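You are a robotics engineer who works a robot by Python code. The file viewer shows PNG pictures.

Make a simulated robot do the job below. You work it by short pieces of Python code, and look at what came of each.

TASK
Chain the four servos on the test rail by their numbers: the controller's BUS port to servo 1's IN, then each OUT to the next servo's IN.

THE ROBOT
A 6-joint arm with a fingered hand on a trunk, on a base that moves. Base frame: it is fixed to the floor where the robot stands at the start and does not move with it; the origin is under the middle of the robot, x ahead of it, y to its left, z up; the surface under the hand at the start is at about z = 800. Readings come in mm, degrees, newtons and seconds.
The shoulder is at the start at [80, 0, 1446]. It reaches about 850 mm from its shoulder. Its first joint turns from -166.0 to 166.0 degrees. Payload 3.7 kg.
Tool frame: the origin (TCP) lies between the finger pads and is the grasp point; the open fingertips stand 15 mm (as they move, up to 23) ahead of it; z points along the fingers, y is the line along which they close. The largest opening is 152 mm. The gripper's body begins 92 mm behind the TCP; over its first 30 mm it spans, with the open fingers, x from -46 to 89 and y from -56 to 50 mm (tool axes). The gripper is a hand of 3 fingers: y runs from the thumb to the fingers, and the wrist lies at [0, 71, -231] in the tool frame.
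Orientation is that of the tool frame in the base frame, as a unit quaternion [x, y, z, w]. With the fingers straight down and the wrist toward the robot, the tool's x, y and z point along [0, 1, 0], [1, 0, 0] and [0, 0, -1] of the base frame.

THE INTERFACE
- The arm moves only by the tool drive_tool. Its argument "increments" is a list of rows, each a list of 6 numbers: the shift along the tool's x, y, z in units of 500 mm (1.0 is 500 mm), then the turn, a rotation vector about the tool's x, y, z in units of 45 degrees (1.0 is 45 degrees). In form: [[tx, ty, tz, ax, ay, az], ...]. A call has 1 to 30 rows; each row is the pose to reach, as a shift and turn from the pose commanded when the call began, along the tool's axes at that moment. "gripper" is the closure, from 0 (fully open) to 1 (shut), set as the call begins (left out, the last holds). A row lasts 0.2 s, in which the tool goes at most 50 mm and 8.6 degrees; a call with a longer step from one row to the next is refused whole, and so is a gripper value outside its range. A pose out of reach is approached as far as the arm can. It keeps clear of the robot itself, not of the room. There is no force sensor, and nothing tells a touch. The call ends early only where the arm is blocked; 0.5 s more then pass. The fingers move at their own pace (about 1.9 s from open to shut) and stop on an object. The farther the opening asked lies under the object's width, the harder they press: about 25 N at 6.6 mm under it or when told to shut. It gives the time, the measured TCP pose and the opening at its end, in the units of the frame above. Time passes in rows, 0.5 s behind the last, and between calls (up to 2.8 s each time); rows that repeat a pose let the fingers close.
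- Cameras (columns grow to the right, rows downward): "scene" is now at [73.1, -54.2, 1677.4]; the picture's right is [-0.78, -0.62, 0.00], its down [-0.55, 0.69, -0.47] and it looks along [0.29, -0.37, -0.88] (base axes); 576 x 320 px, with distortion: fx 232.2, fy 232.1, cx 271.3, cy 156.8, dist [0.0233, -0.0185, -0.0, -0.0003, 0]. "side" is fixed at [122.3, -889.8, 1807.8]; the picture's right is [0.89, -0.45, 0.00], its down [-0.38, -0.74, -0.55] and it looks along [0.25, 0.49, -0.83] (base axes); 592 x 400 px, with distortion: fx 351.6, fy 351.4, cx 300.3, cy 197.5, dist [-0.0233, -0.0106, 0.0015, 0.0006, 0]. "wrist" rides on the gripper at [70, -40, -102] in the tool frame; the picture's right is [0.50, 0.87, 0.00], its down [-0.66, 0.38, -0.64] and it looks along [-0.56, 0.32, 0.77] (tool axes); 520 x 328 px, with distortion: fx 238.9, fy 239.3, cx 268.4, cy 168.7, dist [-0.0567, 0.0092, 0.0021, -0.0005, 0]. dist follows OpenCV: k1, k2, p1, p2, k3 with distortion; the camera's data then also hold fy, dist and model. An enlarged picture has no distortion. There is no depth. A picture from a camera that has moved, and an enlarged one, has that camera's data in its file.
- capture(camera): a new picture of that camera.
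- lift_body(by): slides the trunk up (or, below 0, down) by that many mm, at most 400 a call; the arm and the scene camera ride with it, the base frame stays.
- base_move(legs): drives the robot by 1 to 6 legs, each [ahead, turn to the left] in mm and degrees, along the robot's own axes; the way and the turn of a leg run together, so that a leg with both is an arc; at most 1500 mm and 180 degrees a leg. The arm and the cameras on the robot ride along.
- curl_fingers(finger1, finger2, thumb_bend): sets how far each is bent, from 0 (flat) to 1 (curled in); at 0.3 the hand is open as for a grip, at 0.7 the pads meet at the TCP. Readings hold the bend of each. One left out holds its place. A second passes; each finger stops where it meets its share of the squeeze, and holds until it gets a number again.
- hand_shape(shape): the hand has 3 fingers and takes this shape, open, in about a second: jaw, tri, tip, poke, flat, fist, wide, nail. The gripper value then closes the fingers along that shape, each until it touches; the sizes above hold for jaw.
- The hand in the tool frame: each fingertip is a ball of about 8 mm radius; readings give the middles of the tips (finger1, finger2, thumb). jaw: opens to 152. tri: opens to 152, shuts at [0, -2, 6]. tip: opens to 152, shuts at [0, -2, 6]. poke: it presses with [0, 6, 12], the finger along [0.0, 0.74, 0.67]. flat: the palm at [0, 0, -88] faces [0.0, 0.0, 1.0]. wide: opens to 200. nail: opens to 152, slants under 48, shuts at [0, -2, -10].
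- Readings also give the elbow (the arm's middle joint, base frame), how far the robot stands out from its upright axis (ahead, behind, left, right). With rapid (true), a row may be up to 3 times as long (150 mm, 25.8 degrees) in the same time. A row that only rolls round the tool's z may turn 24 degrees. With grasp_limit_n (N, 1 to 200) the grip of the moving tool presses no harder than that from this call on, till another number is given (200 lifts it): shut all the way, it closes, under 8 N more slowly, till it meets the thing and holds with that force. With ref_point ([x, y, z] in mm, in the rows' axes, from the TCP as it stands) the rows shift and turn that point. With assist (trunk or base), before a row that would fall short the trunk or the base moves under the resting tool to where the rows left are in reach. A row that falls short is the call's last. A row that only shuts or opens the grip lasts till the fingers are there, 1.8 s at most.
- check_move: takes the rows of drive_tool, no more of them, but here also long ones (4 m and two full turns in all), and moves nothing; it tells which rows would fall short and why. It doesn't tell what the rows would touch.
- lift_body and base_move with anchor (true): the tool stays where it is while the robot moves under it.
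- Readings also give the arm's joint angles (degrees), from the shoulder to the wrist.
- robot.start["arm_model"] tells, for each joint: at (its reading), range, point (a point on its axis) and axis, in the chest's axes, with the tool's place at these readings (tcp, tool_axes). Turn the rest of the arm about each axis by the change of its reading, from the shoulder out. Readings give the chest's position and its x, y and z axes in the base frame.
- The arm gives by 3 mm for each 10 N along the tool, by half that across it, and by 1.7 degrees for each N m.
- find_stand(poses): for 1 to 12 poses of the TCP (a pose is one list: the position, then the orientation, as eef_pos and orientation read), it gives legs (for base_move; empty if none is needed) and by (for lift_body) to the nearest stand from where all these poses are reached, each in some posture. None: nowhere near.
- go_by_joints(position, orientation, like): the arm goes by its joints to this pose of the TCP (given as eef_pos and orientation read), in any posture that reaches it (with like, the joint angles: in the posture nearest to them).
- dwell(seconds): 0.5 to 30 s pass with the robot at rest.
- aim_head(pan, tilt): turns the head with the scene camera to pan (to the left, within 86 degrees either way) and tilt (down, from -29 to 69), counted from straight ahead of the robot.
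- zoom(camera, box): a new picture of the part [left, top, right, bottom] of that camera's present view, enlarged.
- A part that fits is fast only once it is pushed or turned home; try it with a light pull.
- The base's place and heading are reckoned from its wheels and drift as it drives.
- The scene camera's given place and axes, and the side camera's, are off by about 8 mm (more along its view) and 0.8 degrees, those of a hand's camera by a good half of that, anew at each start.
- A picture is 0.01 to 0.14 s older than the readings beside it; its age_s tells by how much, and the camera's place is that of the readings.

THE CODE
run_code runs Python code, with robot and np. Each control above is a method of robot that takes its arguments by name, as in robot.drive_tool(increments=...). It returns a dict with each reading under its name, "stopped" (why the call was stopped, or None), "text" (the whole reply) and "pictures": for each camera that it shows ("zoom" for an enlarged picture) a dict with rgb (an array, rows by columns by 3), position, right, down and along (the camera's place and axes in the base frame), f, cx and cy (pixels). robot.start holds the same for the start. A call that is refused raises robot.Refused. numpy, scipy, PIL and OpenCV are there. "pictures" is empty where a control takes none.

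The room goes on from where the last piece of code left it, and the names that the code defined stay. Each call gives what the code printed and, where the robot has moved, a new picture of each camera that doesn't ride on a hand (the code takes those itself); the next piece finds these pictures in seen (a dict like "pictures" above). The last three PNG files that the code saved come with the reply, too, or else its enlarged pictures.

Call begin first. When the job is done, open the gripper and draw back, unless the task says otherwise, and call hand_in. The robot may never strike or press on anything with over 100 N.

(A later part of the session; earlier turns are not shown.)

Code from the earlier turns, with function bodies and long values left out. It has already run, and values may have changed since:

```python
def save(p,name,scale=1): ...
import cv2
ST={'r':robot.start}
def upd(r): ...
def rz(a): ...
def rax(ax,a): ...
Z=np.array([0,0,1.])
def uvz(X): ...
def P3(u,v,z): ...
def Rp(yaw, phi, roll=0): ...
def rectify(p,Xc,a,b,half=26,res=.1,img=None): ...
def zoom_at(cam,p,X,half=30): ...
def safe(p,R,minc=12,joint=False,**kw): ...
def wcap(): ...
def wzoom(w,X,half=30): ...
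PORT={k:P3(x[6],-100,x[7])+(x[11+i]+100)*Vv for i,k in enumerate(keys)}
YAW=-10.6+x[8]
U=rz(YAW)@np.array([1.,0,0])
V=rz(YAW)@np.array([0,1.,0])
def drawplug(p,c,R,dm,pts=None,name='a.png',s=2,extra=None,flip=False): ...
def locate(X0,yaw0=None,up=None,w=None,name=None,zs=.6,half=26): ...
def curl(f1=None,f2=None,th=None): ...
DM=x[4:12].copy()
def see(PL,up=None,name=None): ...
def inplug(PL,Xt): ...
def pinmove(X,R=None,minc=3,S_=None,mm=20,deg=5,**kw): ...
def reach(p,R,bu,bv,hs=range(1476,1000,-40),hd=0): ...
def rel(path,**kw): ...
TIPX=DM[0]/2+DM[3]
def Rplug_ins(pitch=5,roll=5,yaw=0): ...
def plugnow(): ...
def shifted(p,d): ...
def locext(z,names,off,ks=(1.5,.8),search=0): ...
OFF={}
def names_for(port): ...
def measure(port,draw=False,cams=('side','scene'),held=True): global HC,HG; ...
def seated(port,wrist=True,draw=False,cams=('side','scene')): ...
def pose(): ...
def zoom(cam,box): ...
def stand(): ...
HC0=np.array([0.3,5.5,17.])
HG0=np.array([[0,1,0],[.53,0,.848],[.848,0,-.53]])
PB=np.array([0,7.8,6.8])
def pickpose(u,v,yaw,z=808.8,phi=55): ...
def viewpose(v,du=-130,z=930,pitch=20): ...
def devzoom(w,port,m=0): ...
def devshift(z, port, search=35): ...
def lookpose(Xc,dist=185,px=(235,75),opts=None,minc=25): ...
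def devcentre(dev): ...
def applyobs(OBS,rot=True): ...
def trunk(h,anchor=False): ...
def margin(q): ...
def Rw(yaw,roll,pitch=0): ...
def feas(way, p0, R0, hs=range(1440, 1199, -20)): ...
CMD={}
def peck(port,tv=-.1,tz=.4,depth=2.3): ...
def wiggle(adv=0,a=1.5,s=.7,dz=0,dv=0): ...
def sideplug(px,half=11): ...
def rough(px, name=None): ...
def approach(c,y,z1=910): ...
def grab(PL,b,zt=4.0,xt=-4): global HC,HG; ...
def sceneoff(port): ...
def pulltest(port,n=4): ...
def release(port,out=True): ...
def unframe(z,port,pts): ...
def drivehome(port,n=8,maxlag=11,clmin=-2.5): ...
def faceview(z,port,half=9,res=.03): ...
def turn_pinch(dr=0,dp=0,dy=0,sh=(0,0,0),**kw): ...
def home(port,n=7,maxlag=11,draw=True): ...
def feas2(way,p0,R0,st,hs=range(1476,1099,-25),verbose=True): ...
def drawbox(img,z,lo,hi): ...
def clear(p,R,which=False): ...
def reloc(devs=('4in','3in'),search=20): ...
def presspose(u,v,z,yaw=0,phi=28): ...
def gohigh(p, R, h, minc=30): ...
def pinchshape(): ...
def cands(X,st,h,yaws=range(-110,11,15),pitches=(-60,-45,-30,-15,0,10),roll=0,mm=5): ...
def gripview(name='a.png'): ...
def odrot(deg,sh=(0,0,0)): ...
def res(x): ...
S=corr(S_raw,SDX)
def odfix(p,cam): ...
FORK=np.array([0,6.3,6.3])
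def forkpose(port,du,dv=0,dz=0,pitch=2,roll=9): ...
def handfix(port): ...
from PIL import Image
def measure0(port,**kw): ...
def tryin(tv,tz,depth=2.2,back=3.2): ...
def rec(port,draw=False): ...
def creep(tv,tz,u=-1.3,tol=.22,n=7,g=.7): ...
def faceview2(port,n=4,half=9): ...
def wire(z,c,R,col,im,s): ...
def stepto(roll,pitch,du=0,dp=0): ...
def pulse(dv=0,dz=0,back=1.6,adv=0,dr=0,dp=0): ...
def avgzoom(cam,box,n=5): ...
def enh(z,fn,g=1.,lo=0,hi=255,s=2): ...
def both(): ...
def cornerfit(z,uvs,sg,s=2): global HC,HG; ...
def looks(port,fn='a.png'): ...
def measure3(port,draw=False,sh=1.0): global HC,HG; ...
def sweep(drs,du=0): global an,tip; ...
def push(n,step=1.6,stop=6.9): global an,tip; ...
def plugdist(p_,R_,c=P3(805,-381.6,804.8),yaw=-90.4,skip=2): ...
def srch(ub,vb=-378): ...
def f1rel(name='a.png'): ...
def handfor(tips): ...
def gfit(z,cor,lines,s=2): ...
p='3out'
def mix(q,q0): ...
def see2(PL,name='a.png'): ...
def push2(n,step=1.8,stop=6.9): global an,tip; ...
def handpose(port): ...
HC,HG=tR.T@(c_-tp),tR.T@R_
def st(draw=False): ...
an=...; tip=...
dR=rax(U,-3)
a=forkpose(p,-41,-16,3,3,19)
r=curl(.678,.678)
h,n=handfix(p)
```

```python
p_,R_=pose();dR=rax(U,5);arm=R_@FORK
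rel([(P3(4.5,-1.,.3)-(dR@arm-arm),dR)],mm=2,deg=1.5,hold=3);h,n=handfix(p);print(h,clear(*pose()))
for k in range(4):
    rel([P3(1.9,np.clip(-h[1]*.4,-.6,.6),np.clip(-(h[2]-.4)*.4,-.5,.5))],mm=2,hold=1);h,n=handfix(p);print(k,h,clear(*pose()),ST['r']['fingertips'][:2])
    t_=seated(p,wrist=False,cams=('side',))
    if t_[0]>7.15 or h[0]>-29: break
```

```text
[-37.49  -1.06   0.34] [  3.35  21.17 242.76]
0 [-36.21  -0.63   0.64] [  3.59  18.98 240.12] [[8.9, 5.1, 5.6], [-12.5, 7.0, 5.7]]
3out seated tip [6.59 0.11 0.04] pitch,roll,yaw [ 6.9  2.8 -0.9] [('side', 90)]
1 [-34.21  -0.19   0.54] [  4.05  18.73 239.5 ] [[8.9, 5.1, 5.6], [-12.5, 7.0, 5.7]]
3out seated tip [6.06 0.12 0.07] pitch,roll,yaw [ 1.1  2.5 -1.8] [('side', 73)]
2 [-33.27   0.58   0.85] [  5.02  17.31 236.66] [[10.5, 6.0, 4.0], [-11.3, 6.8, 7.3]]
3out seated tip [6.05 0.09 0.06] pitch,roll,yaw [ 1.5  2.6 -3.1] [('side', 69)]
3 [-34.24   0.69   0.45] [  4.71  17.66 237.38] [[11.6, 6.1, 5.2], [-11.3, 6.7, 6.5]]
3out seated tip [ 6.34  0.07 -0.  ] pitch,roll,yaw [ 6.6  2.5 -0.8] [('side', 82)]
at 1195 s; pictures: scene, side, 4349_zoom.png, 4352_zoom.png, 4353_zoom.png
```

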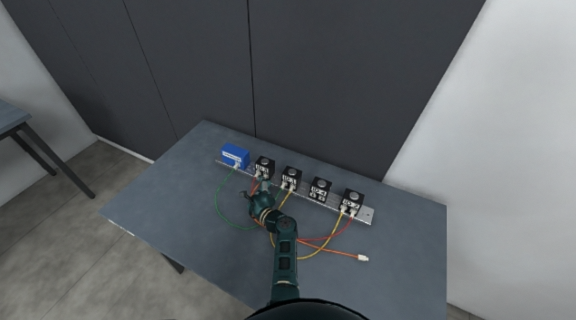

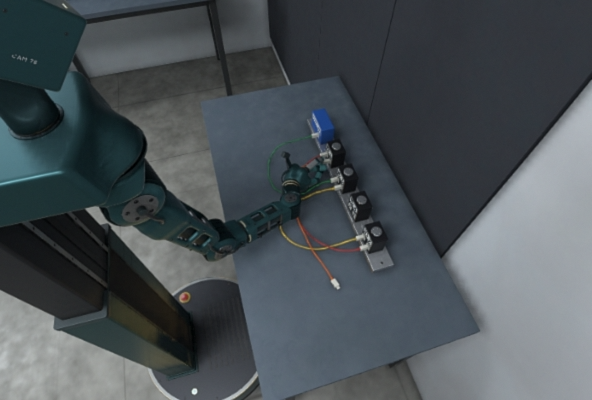

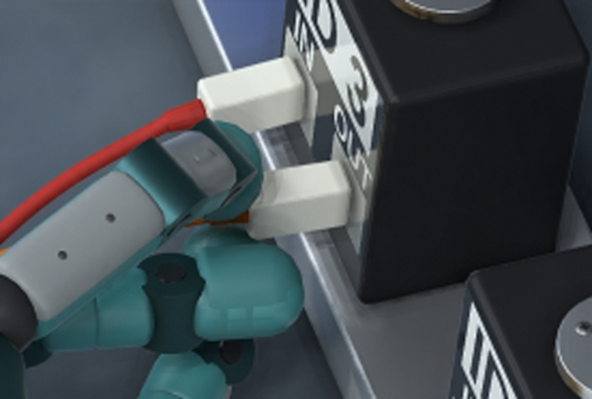

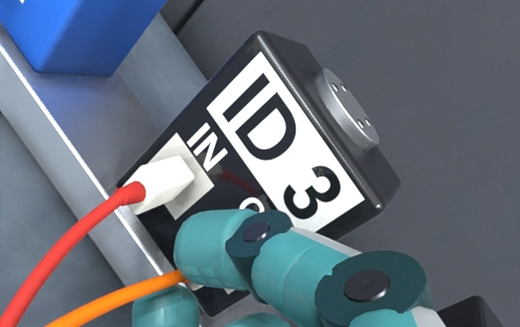

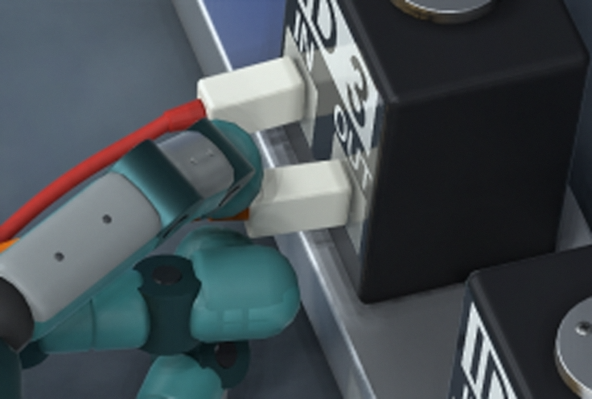

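```python
for k in range(3):
    rel([P3(1.9,np.clip(-h[1]*.4,-.6,.6),np.clip(-(h[2]-.2)*.4,-.5,.5))],mm=2,hold=1);h,n=handfix(p);print(k,h,clear(*pose()),ST['r']['fingertips'][:2])
    t_=seated(p,wrist=False,cams=('side',))
    if t_[0]>7.15 or h[0]>-29: break
```

```text
0 [-34.29   0.98  -0.25] [  3.14  18.24 238.86] [[11.6, 6.1, 5.2], [-11.3, 6.7, 6.5]]
3out seated tip [ 6.27  0.04 -0.01] pitch,roll,yaw [ 3.3  2.4 -3.8] [('side', 84)]
1 [-33.39   0.93   0.53] [  4.49  17.97 237.73] [[11.6, 6.1, 5.2], [-11.3, 6.7, 6.5]]
3out seated tip [6.05 0.09 0.05] pitch,roll,yaw [ 2.   2.1 -4.2] [('side', 69)]
2 [-32.27   0.15   1.14] [  3.89  17.07 237.  ] [[9.6, 6.1, 3.9], [-11.3, 6.7, 6.5]]
3out seated tip [6.12 0.12 0.08] pitch,roll,yaw [ 0.9  2.5 -2.7] [('side', 68)]
at 1197 s; pictures: scene, side, 4362_zoom.png, 4365_zoom.png, 4366_zoom.png
```

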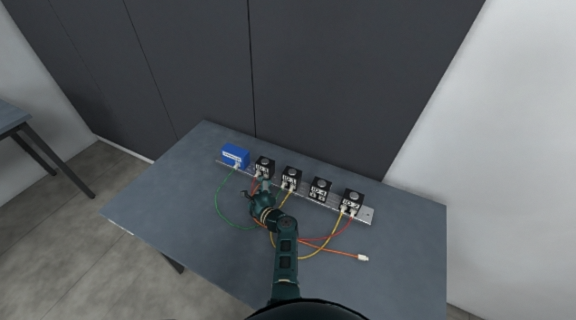

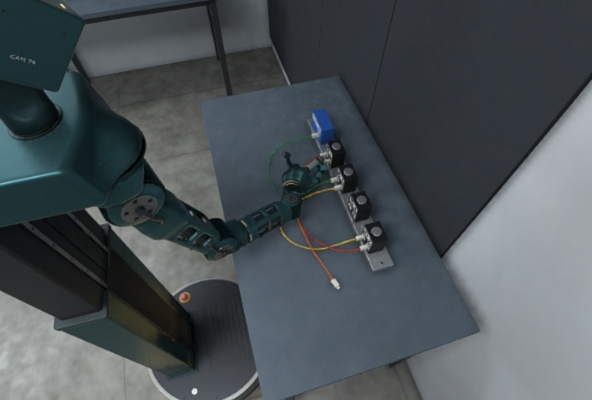

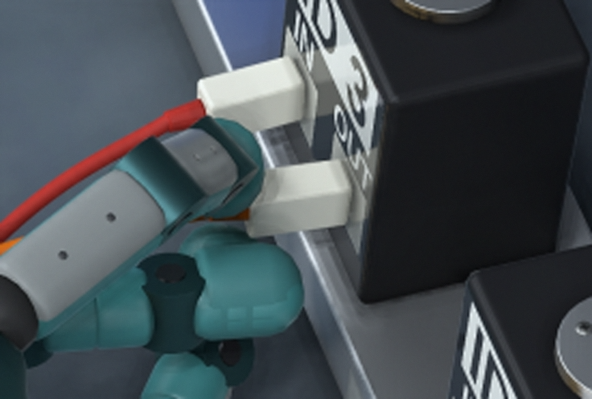

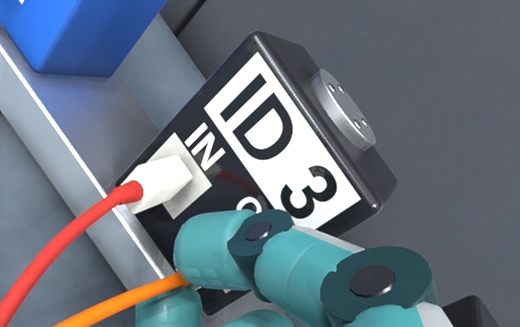

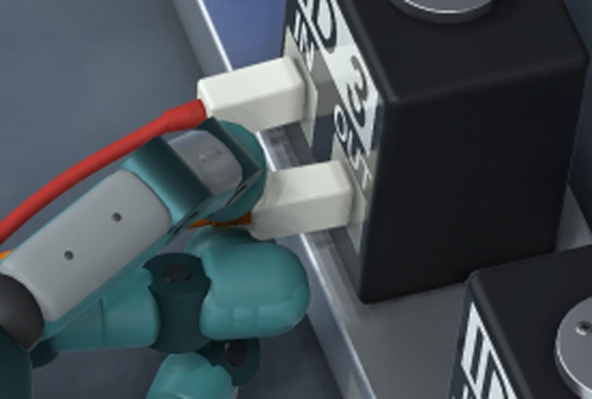

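```python
def gaps(ports,fn='a.png',n=3):
    out=[]
    for q_ in ports:
        ims=[]
        for k in range(n):
            z=zoom_at('side',shifted(S,OFF['side']*S['f']),PORT[q_]-U*12,30)
            if k==0: d,m=locext(z,names_for(q_),OFF['side'],ks=(2.5,1.2,.8))
            ims.append(z['rgb'].astype(float))
        z=dict(z);z['rgb']=np.mean(ims,0).astype('uint8');z=shifted(z,d*z['f'])
        im,s=rectify(z,PORT[q_]-U*12+Z*6.9,U,-V,18,.05,img=z['rgb']);im=np.clip((im.astype(float)-30)*1.3,0,255).astype('uint8').copy()
        for du in (0,-.55,-24.24): x=int(round((du+12+18)/.05));cv2.line(im,(x,0),(x,200),(255,0,0),1);cv2.line(im,(x,520),(x,719),(255,0,0),1)
        out.append(im[160:600])
    Image.fromarray(np.vstack(out)).save(fn)
gaps(['3in','3out','2out'])
```

```text
at 1197 s; pictures: a.png
```

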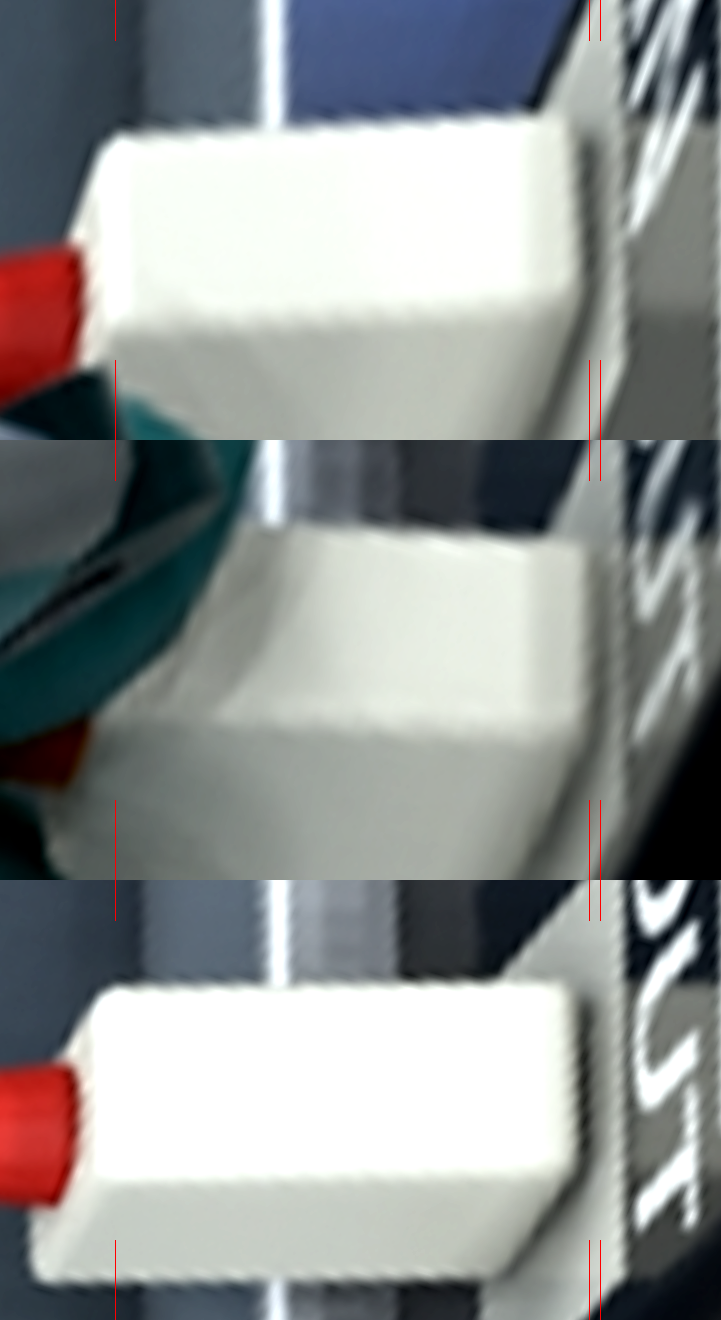

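```python
rel([P3(-8,0,0),P3(-13,0,0)],mm=2.5,hold=2);print(handfix(p),clear(*pose()))
r=curl(.655,.66);r=upd(robot.dwell(seconds=.5));print(r['fingertips'],clear(*pose()))
dR=rax(U,-4)
r=rel([(P3(-1,-6,.5),dR),(P3(-3,-20,2),dR),(P3(-10,-30,16),dR),(P3(-25,-30,50),dR)],mm=6);print(clear(*pose()))
seated(p);seated('3in');gaps(['3in','3out','2out'])
```

```text
(array([-36.45,  -0.72,  -0.74]), 136) [  3.76  20.39 241.39]
[[14.9, 9.2, 6.8], [-14.0, 7.8, 6.9], [0.0, 35.1, -11.0]] [  3.44  18.29 239.4 ]
[ 56.34  48.29 262.71]
3out seated tip [7.29 0.06 0.08] pitch,roll,yaw [ 0.9  2.6 -0.9] [('wrist', 38), ('side', 101), ('scene', 21)]
3in seated tip [7.49 0.08 0.33] pitch,roll,yaw [-2.1  3.4  1. ] [('wrist', 49), ('side', 63), ('scene', 60)]
at 1205 s; pictures: scene, side, a.png
```

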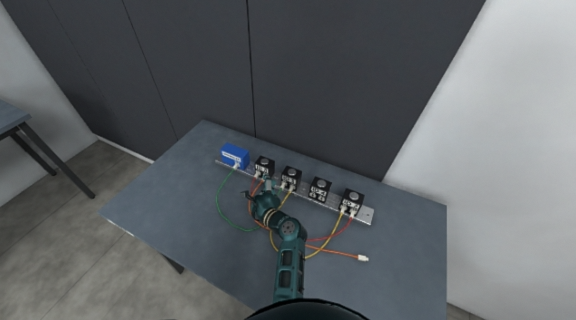

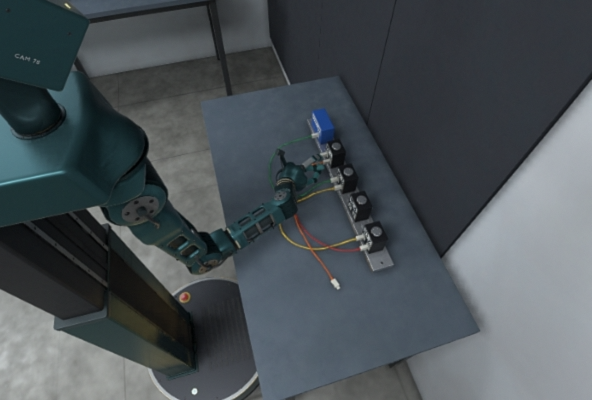

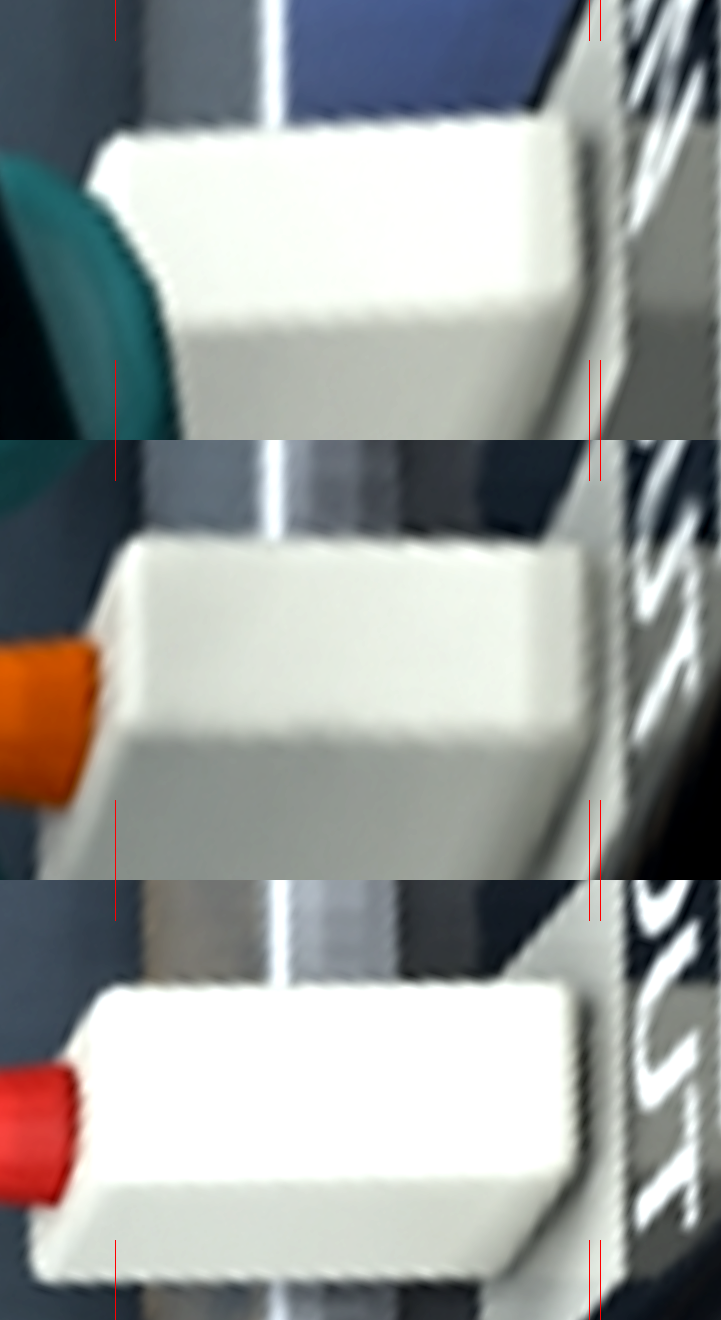

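```python
r=trunk(1410);r=curl(.6,.6);r=curl(.612,.612)
r=upd(robot.aim_head(pan=12,tilt=52))
c,y,up=rough((335,284),name='a.png')
z2=zoom('side',[260,170,410,310]);save(z2,'b.png')
for phi in (55,48,40):
    a=pickpose(c[0],c[1],y-6,phi=phi);print(phi,uvz(a[0]+a[1]@np.array([72,-41,-108.])),clear(*a),[h for h,_ in reach(*a,*stand()[0][:2],hs=range(1470,1250,-20),hd=stand()[1])])
```

```text
rough [ 492.62 -542.82  804.78] -75.6 flat 0.02
55 [ 546.07 -411.61  834.67] [  4.79  41.53 265.93] [1450, 1430, 1410, 1390, 1370, 1350, 1330, 1310, 1290, 1270]
48 [ 546.66 -415.62  849.35] [  4.48  45.78 265.34] [1470, 1450, 1430, 1410, 1390, 1370, 1350, 1330, 1310, 1290, 1270]
40 [ 547.65 -422.34  865.37] [  4.04  48.44 264.35] [1470, 1450, 1430, 1410, 1390, 1370, 1350, 1330, 1310, 1290]
at 1210 s; pictures: scene, side, a.png, b.png
```

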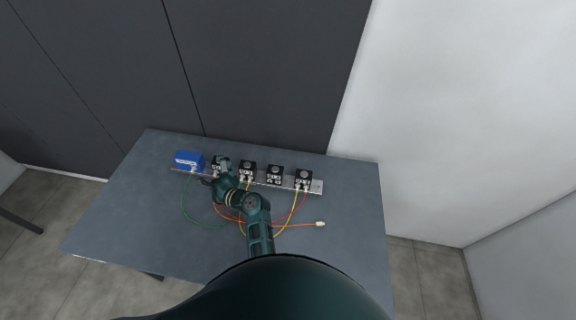

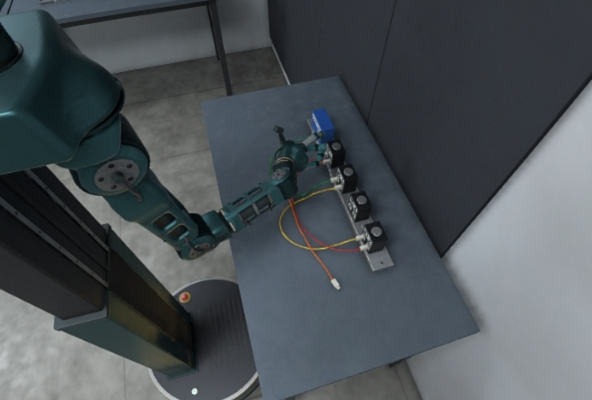

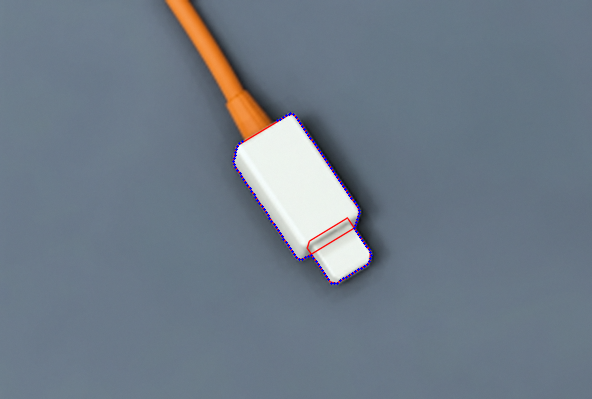

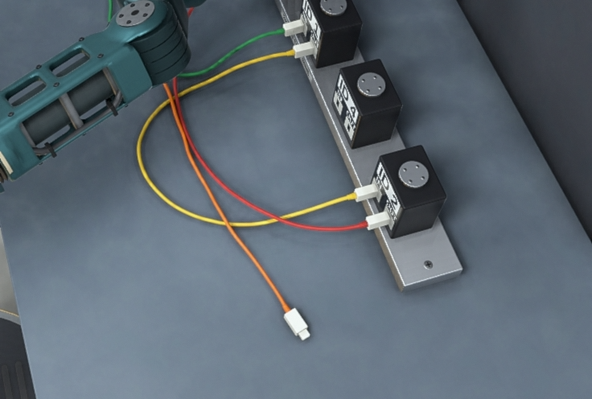

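```python
p='4in';stn=(*stand()[0][:2],stand()[1]);HC,HG=HC0.copy(),HG0.copy()
way=[(P3(492,-535,885),Rw(-78,0,0)),(P3(500,-480,915),Rw(-50,10,0)),(P3(515,-410,920),Rw(-20,40,5)),(P3(535,-350,905),Rw(0,75,8)),(P3(550,-327,885),Rplug_ins(8,4)),(PORT[p]-U*(TIPX+28)+Z*10,Rplug_ins(8,4)),(PORT[p]-U*(TIPX-14),Rplug_ins(9,1))]
o=feas2(way,P3(c[0],c[1],830),Rw(y-6,0,0),stn)
r=safe(*pickpose(520,-330,-20,z=990,phi=70),minc=25,joint=True)
r=safe(*pickpose(c[0],c[1],y-6,z=905),minc=30,joint=True)
r=safe(*pickpose(c[0],c[1],y-6,z=845),minc=15)
PL=locate(P3(c[0],c[1],805),YAW+y,False);PL=see(PL,name='a.png');print(uvz(PL['c']),PL['yaw']-YAW,PL['cost'])
z2=zoom('side',[290,200,400,310]);save(z2,'b.png')
```

```text
[ 492. -535.  885.] (1326, 1476, 7) [ 61.   59.  272.2] [-13.  11.   0.  86. -18. -97.  88.]
[ 500. -480.  915.] (1326, 1476, 7) [ 97.2  87.6 298.2] [-17.  -4.   0. 110. -12. -90.  66.]
[ 515. -410.  920.] (1301, 1476, 8) [106.7 103.5 310.4] [  6. -12.   0. 119.  33. -82.  24.]
[ 535. -350.  905.] (1226, 1476, 11) [ 64.   82.3 292.3] [ 17.  -2.   0.  93.  73. -92.   3.]
[ 550. -327.  885.] (1101, 1451, 15) [ 33.1  62.4 277.6] [ 13.  -2.   0.  97.  84. -88.  12.]
[ 570. -327.  854.] (1101, 1401, 13) [  1.9  39.3 257.3] [ 12.   2.   0.  92.  84. -87.  10.]
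[ 612. -327.  844.] (1101, 1351, 11) [-10.   -3.5 215. ] [ 11.   8.   0.  85.  86. -85.  12.]
plug [ 493.45 -545.    804.82] yaw(table) -75.9 flat cost [(np.float64(0.385), False)] 103
[ 493.81 -543.66  805.34] -75.86938569655652 0.2755139182688285
at 1217 s; pictures: scene, side, a.png, b.png
```

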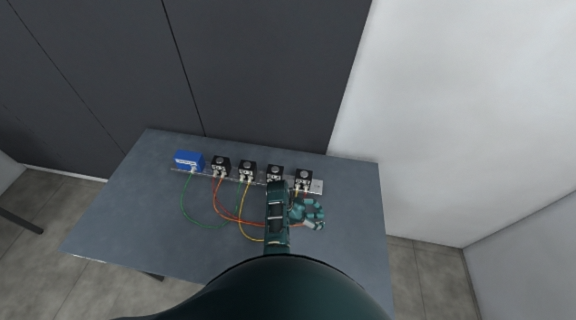

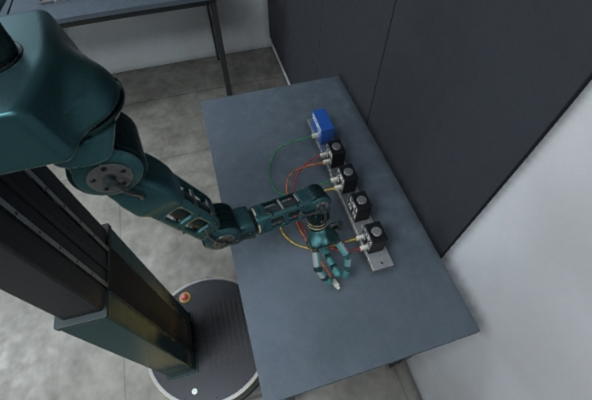

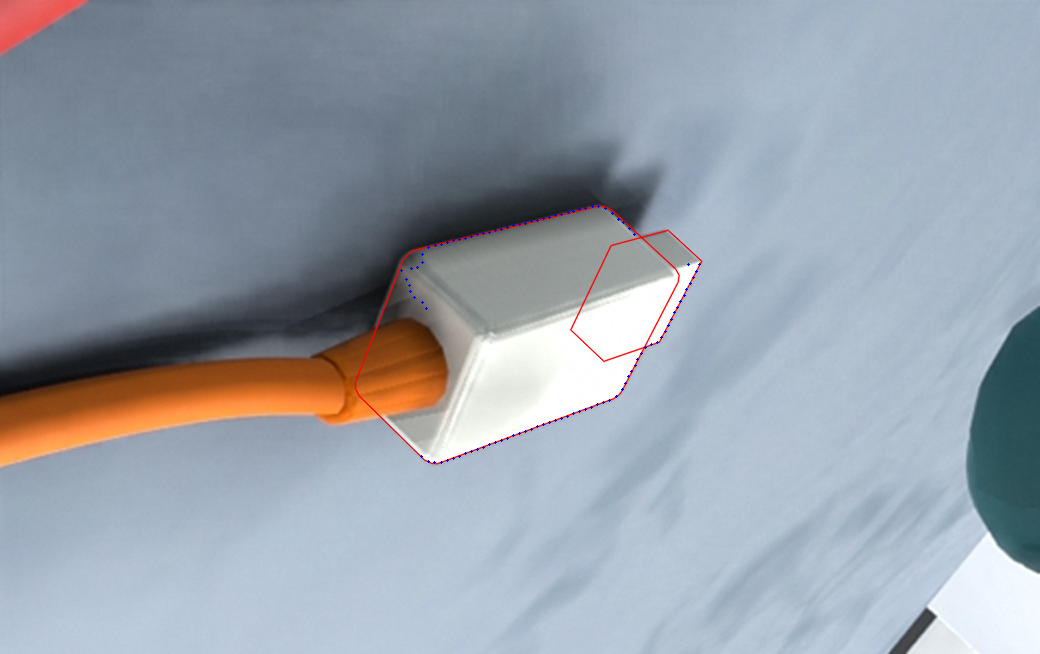

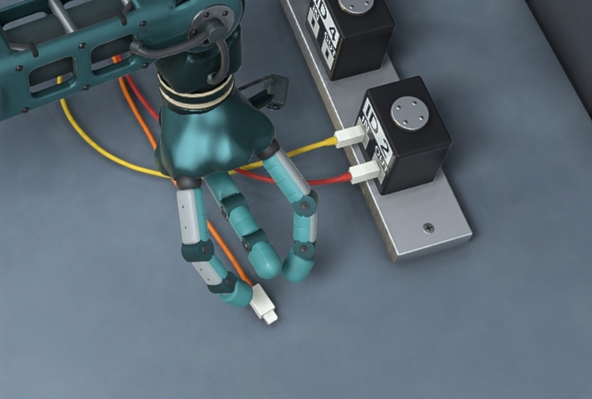

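```python
import inspect
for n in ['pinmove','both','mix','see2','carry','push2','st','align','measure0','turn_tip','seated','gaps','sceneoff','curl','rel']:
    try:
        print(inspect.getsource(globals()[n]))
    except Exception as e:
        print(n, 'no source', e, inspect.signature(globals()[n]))
print(PL, p)
print(pose())
```

```text
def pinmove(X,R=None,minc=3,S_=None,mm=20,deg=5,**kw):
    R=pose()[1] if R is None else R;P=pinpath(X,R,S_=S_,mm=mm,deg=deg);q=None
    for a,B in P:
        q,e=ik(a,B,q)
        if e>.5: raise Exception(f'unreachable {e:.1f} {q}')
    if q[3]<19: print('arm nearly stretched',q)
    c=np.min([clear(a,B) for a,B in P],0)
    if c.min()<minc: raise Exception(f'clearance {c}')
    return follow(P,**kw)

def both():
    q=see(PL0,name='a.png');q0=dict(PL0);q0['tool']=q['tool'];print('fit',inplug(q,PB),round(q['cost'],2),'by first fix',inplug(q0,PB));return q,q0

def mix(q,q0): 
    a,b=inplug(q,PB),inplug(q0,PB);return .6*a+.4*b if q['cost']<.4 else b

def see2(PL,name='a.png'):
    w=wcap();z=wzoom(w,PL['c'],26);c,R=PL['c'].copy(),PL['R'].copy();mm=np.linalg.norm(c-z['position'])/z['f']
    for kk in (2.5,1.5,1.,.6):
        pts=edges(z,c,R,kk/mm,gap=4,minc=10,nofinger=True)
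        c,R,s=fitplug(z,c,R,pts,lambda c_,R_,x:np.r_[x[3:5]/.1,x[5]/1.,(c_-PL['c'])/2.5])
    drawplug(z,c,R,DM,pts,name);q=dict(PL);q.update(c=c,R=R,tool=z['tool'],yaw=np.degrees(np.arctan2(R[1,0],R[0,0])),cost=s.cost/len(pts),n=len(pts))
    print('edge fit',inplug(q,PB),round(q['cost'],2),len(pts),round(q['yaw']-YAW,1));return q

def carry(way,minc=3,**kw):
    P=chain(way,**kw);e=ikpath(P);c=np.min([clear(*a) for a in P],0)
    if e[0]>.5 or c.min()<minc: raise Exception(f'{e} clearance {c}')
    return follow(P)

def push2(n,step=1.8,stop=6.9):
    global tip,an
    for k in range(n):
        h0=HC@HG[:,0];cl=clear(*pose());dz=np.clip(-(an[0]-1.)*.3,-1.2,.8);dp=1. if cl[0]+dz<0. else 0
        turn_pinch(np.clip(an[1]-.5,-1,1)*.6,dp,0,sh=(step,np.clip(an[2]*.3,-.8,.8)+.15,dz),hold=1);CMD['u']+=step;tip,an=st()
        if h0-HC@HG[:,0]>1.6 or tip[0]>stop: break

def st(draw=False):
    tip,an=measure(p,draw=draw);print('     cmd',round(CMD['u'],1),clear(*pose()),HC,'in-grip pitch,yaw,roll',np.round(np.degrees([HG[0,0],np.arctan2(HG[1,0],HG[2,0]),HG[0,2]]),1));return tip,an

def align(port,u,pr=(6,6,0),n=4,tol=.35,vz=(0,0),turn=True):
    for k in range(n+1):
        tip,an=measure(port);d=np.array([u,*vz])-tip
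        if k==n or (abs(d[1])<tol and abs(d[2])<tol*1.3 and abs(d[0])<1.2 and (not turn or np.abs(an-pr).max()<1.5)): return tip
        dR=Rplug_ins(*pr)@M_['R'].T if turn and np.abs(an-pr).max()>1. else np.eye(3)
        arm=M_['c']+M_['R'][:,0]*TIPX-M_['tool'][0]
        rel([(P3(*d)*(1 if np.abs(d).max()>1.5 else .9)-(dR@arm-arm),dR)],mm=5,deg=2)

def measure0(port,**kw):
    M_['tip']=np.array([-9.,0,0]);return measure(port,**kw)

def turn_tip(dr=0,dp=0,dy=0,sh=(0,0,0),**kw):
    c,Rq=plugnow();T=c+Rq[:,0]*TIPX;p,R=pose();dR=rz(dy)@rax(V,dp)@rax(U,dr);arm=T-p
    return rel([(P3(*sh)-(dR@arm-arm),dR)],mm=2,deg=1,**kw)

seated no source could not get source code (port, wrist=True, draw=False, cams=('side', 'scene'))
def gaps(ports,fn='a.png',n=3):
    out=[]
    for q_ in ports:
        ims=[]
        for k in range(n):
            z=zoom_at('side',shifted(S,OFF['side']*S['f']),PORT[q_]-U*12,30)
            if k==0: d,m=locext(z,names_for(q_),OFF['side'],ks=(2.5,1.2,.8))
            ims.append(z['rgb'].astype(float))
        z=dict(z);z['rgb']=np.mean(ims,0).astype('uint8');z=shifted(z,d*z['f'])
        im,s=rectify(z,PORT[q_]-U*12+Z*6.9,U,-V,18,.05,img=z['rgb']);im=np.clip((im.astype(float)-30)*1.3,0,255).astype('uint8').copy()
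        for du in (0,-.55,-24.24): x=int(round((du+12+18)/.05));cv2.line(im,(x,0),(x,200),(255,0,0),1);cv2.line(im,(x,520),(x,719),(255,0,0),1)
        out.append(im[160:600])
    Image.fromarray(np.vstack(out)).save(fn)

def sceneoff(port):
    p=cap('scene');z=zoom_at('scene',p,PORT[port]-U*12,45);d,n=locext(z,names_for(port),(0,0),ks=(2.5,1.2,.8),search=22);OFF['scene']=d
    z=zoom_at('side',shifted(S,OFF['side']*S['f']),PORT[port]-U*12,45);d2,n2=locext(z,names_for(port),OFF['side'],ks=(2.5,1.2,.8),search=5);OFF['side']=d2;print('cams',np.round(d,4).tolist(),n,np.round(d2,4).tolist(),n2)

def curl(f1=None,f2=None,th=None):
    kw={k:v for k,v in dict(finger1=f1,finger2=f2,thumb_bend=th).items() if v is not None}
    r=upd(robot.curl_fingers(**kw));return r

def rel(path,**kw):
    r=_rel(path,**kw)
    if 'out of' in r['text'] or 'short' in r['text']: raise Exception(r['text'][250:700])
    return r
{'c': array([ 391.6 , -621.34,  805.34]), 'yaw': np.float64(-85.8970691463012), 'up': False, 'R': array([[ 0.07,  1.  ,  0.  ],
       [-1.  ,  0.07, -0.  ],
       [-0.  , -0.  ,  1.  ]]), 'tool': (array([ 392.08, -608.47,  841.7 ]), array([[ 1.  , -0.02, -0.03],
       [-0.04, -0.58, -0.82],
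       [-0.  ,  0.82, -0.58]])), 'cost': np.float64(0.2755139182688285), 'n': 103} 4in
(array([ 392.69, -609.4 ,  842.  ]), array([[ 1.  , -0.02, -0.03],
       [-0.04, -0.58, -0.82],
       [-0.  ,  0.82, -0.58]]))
at 1217 s; pictures: none, as the robot has not moved
```

```python
PL0=dict(PL); pinmove(PL['c']+rz(PL['yaw'])@np.array([-5,0,13.]),Rp(PL['yaw']-YAW-6,55,0),S_=PB)
q,q0=both(); q2=see2(PL0,name='b.png'); print(clear(*pose()))
```

```text
fit [-7.41 -1.12 12.34] 0.41 by first fix [-6.18  0.19 11.94]
edge fit [-5.7   0.42 13.66] 0.02 38 -75.9
[ 12.51  42.78 264.87]
at 1218 s; pictures: scene, side, a.png, b.png
```

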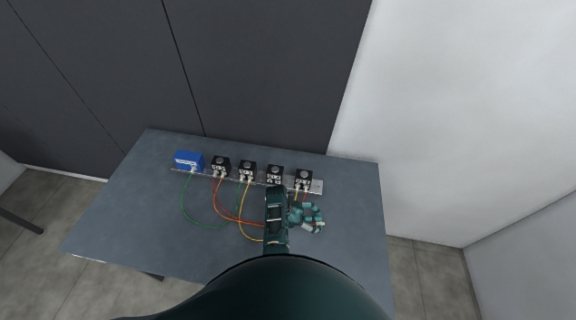

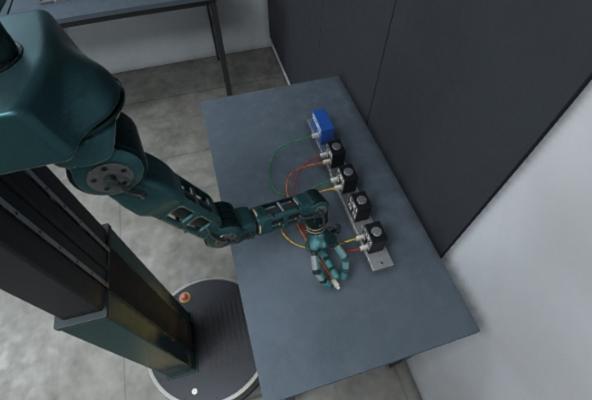

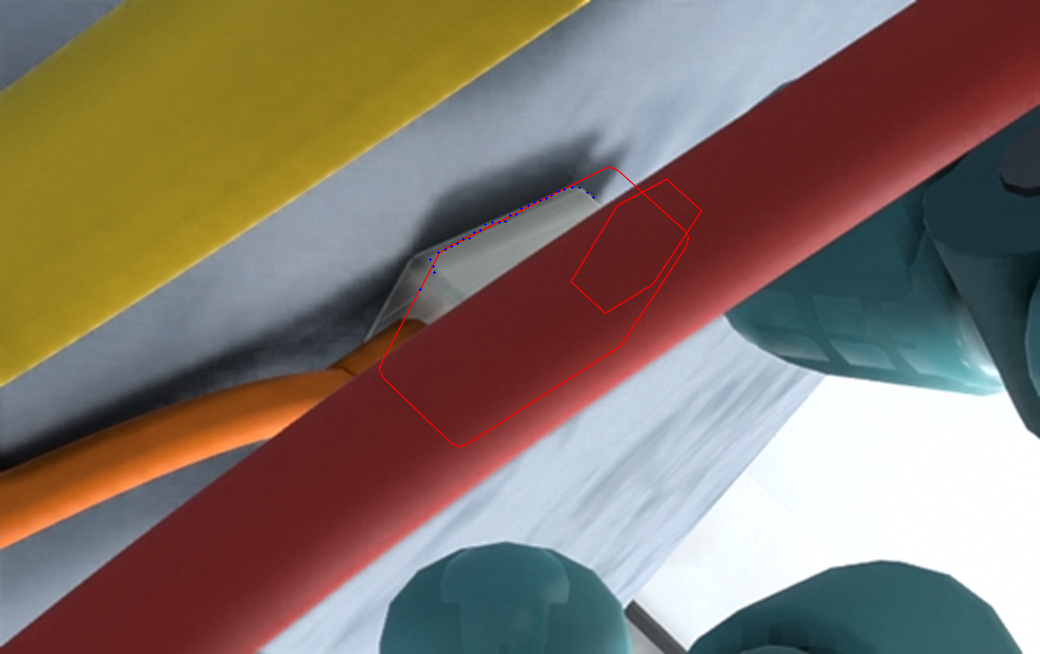

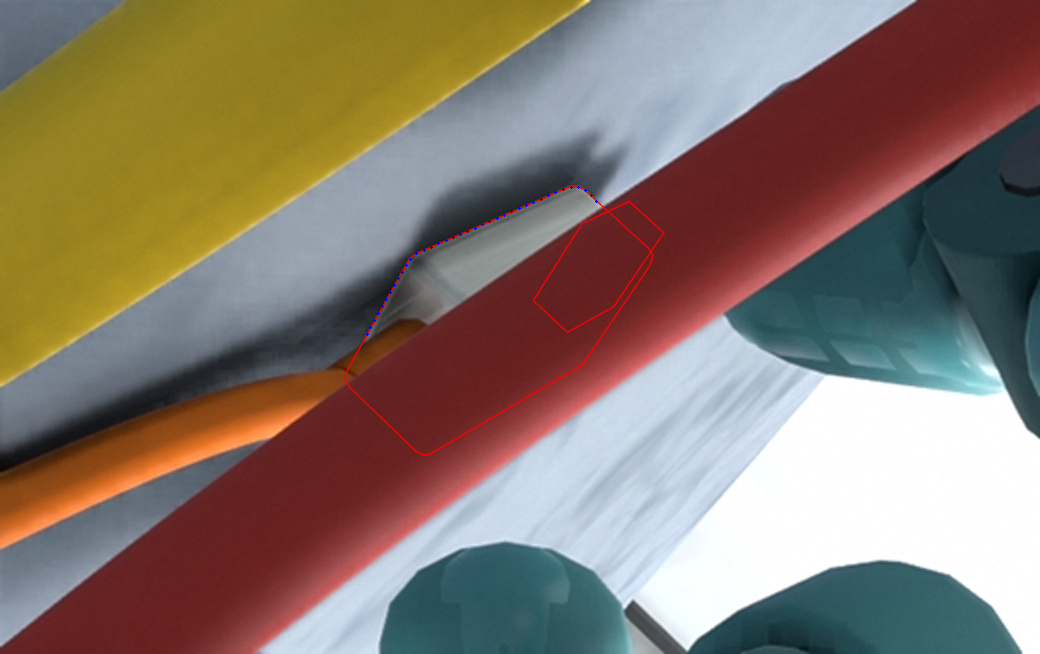

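```python
w=wcap(); Image.fromarray(w['rgb']).resize((1040,656)).save('a.png')
z=zoom_at('side',S,PL0['c']+np.array([20,40,20.]),130); Image.fromarray(z['rgb']).save('b.png')
print(w['position'],uvz(w['position']))
```

```text
[ 463.34 -504.84  841.21] [ 544.17 -416.45  841.21]
at 1218 s; pictures: a.png, b.png
```

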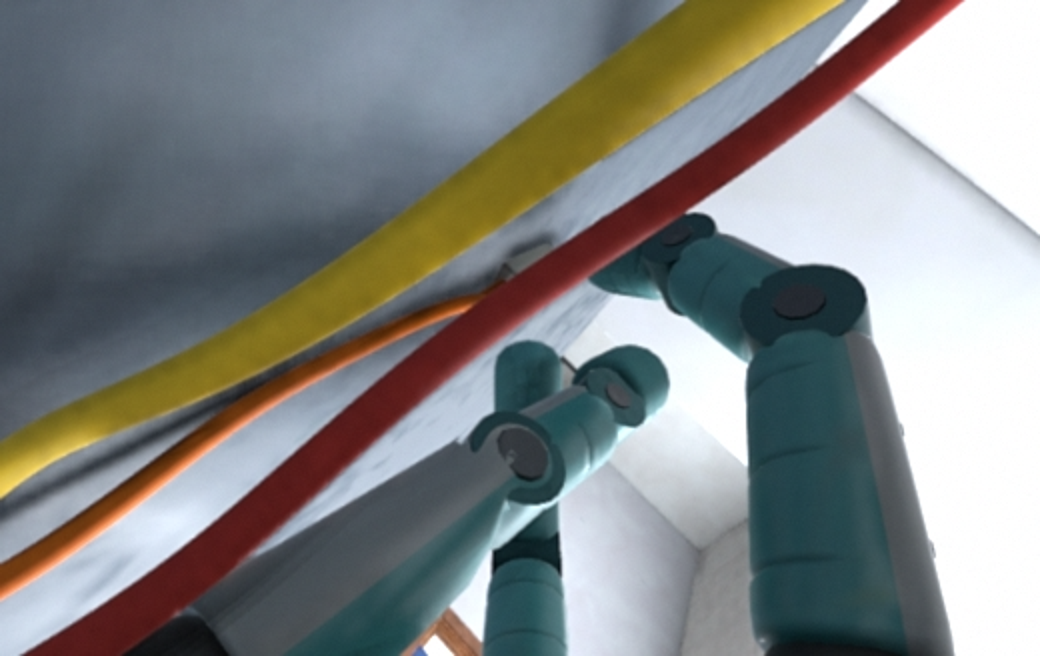

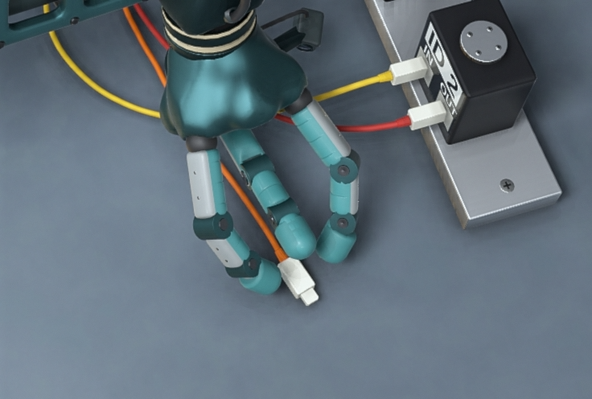

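```python
cur=np.array([-6.0,.3,12.6]); Ry=rz(PL0['yaw'])
rel([Ry@(np.array([-5,0,7.])-cur)],mm=4)
q2=see2(PL0,name='a.png'); q0=dict(PL0);q0['tool']=q2['tool'];print('first',inplug(q0,PB)); print(clear(*pose()))
z=zoom_at('side',S,PL0['c']+np.array([20,40,20.]),110); Image.fromarray(z['rgb']).save('b.png')
```

```text
edge fit [-5.26 -0.53  7.03] 0.16 28 -71.0
first [-5.03 -1.1   7.56]
[  8.29  44.5  268.01]
at 1219 s; pictures: scene, side, a.png, b.png
```

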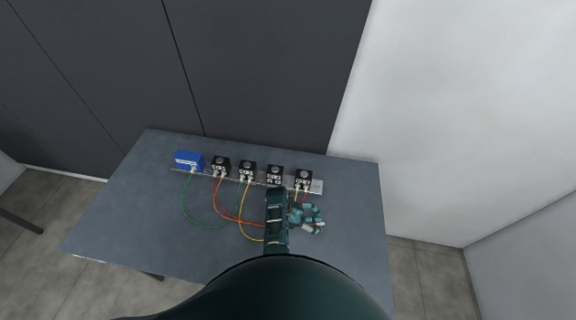

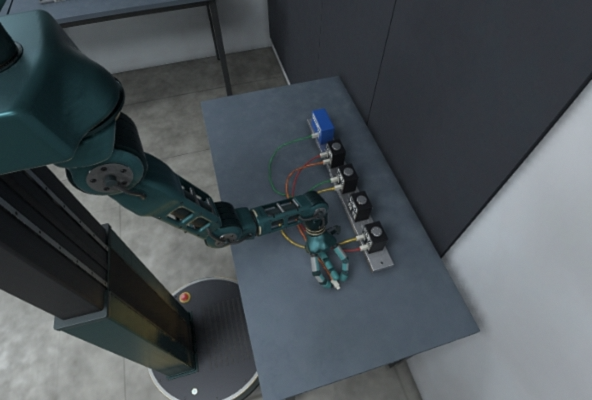

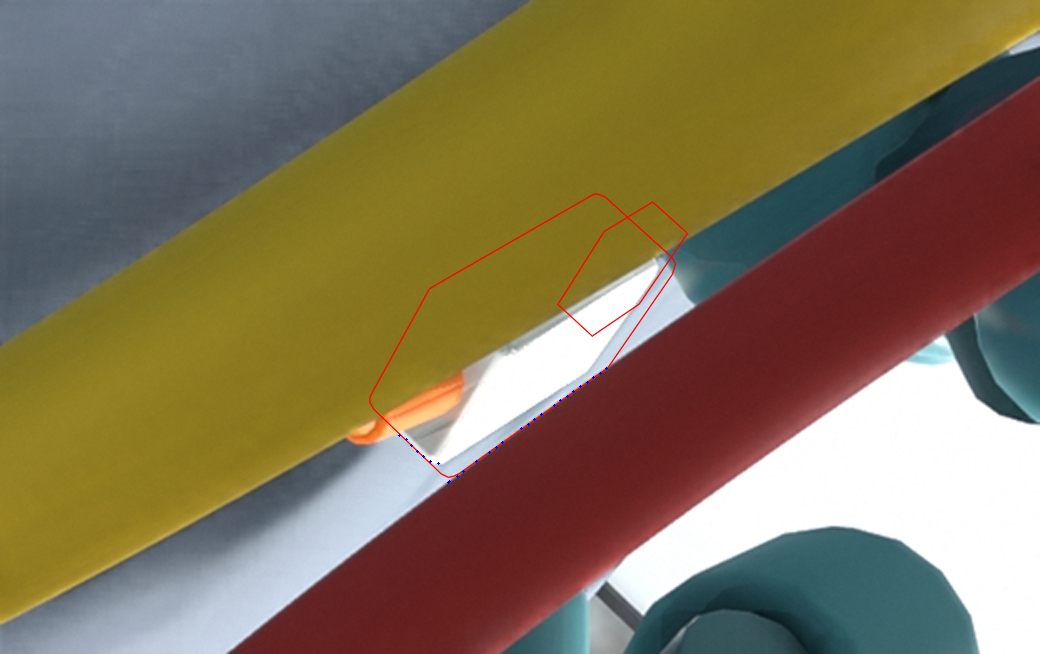

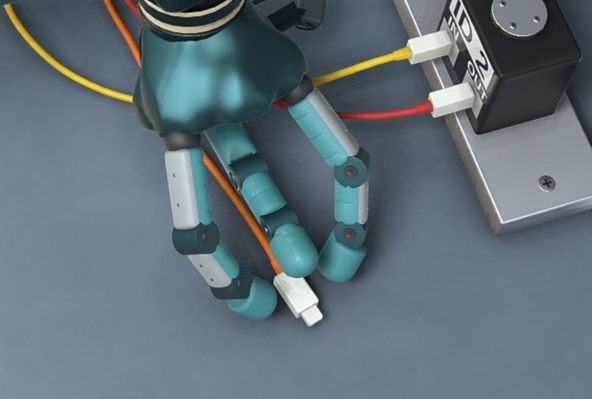

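```python
rel([Ry@np.array([0,.8,-3.7])],mm=3)
w=wcap(); q0=dict(PL0);q0['tool']=w['tool'];print('first',inplug(q0,PB)); print(clear(*pose()))
z=wzoom(w,PL0['c'],26); drawplug(z,PL0['c'],PL0['R'],DM,[], 'a.png')
z=zoom_at('side',S,PL0['c']+np.array([0,10,10.]),60); Image.fromarray(z['rgb']).save('b.png')
```

```text
first [-4.71  0.06  4.1 ]
[  4.81  41.15 265.37]
at 1220 s; pictures: scene, side, a.png, b.png
```

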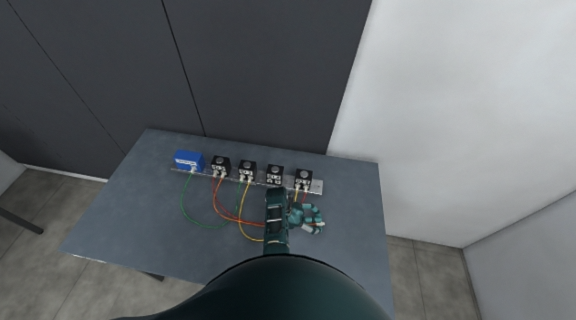

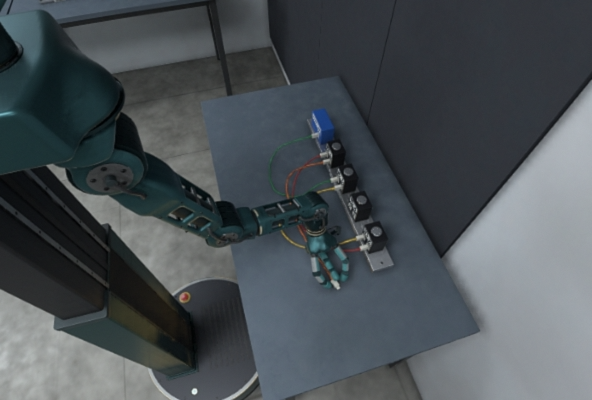

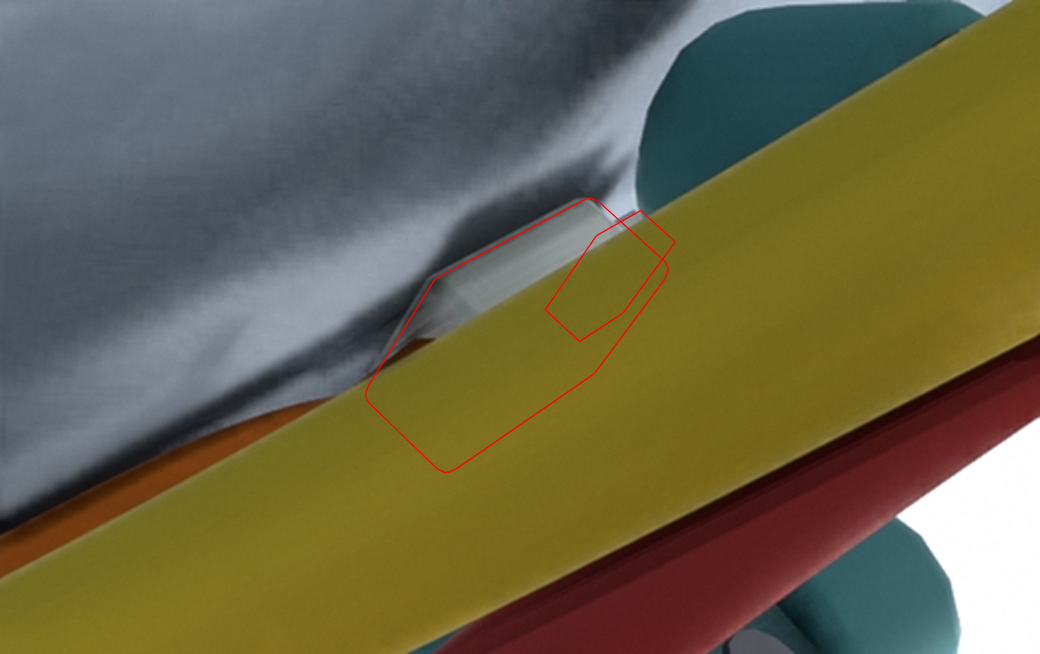

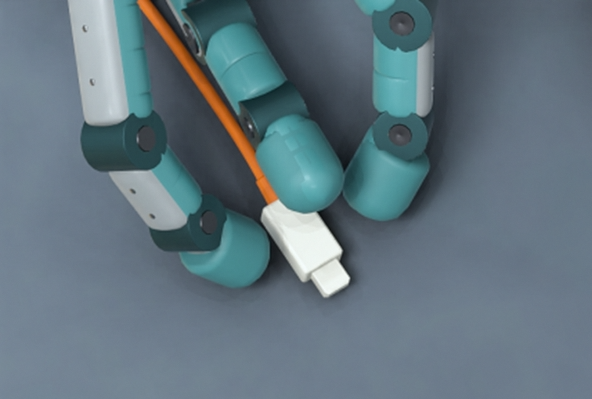

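```python
r=curl(.7,.7); print({k:r[k] for k in r if 'bend' in k or 'finger' in k or 'open' in k})
rel([Z*6,Z*25],mm=6)
HC,HG=HC0.copy(),HG0.copy()
w=wcap(); c,Rq=plugnow(); z=wzoom(w,c,26); drawplug(z,c,Rq,DM,[], 'a.png')
z=zoom_at('side',S,c,60); Image.fromarray(z['rgb']).save('b.png')
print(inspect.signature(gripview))
```

```text
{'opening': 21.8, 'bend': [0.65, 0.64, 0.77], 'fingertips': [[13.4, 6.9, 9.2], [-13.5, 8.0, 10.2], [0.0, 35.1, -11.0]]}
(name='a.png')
at 1223 s; pictures: scene, side, a.png, b.png
```

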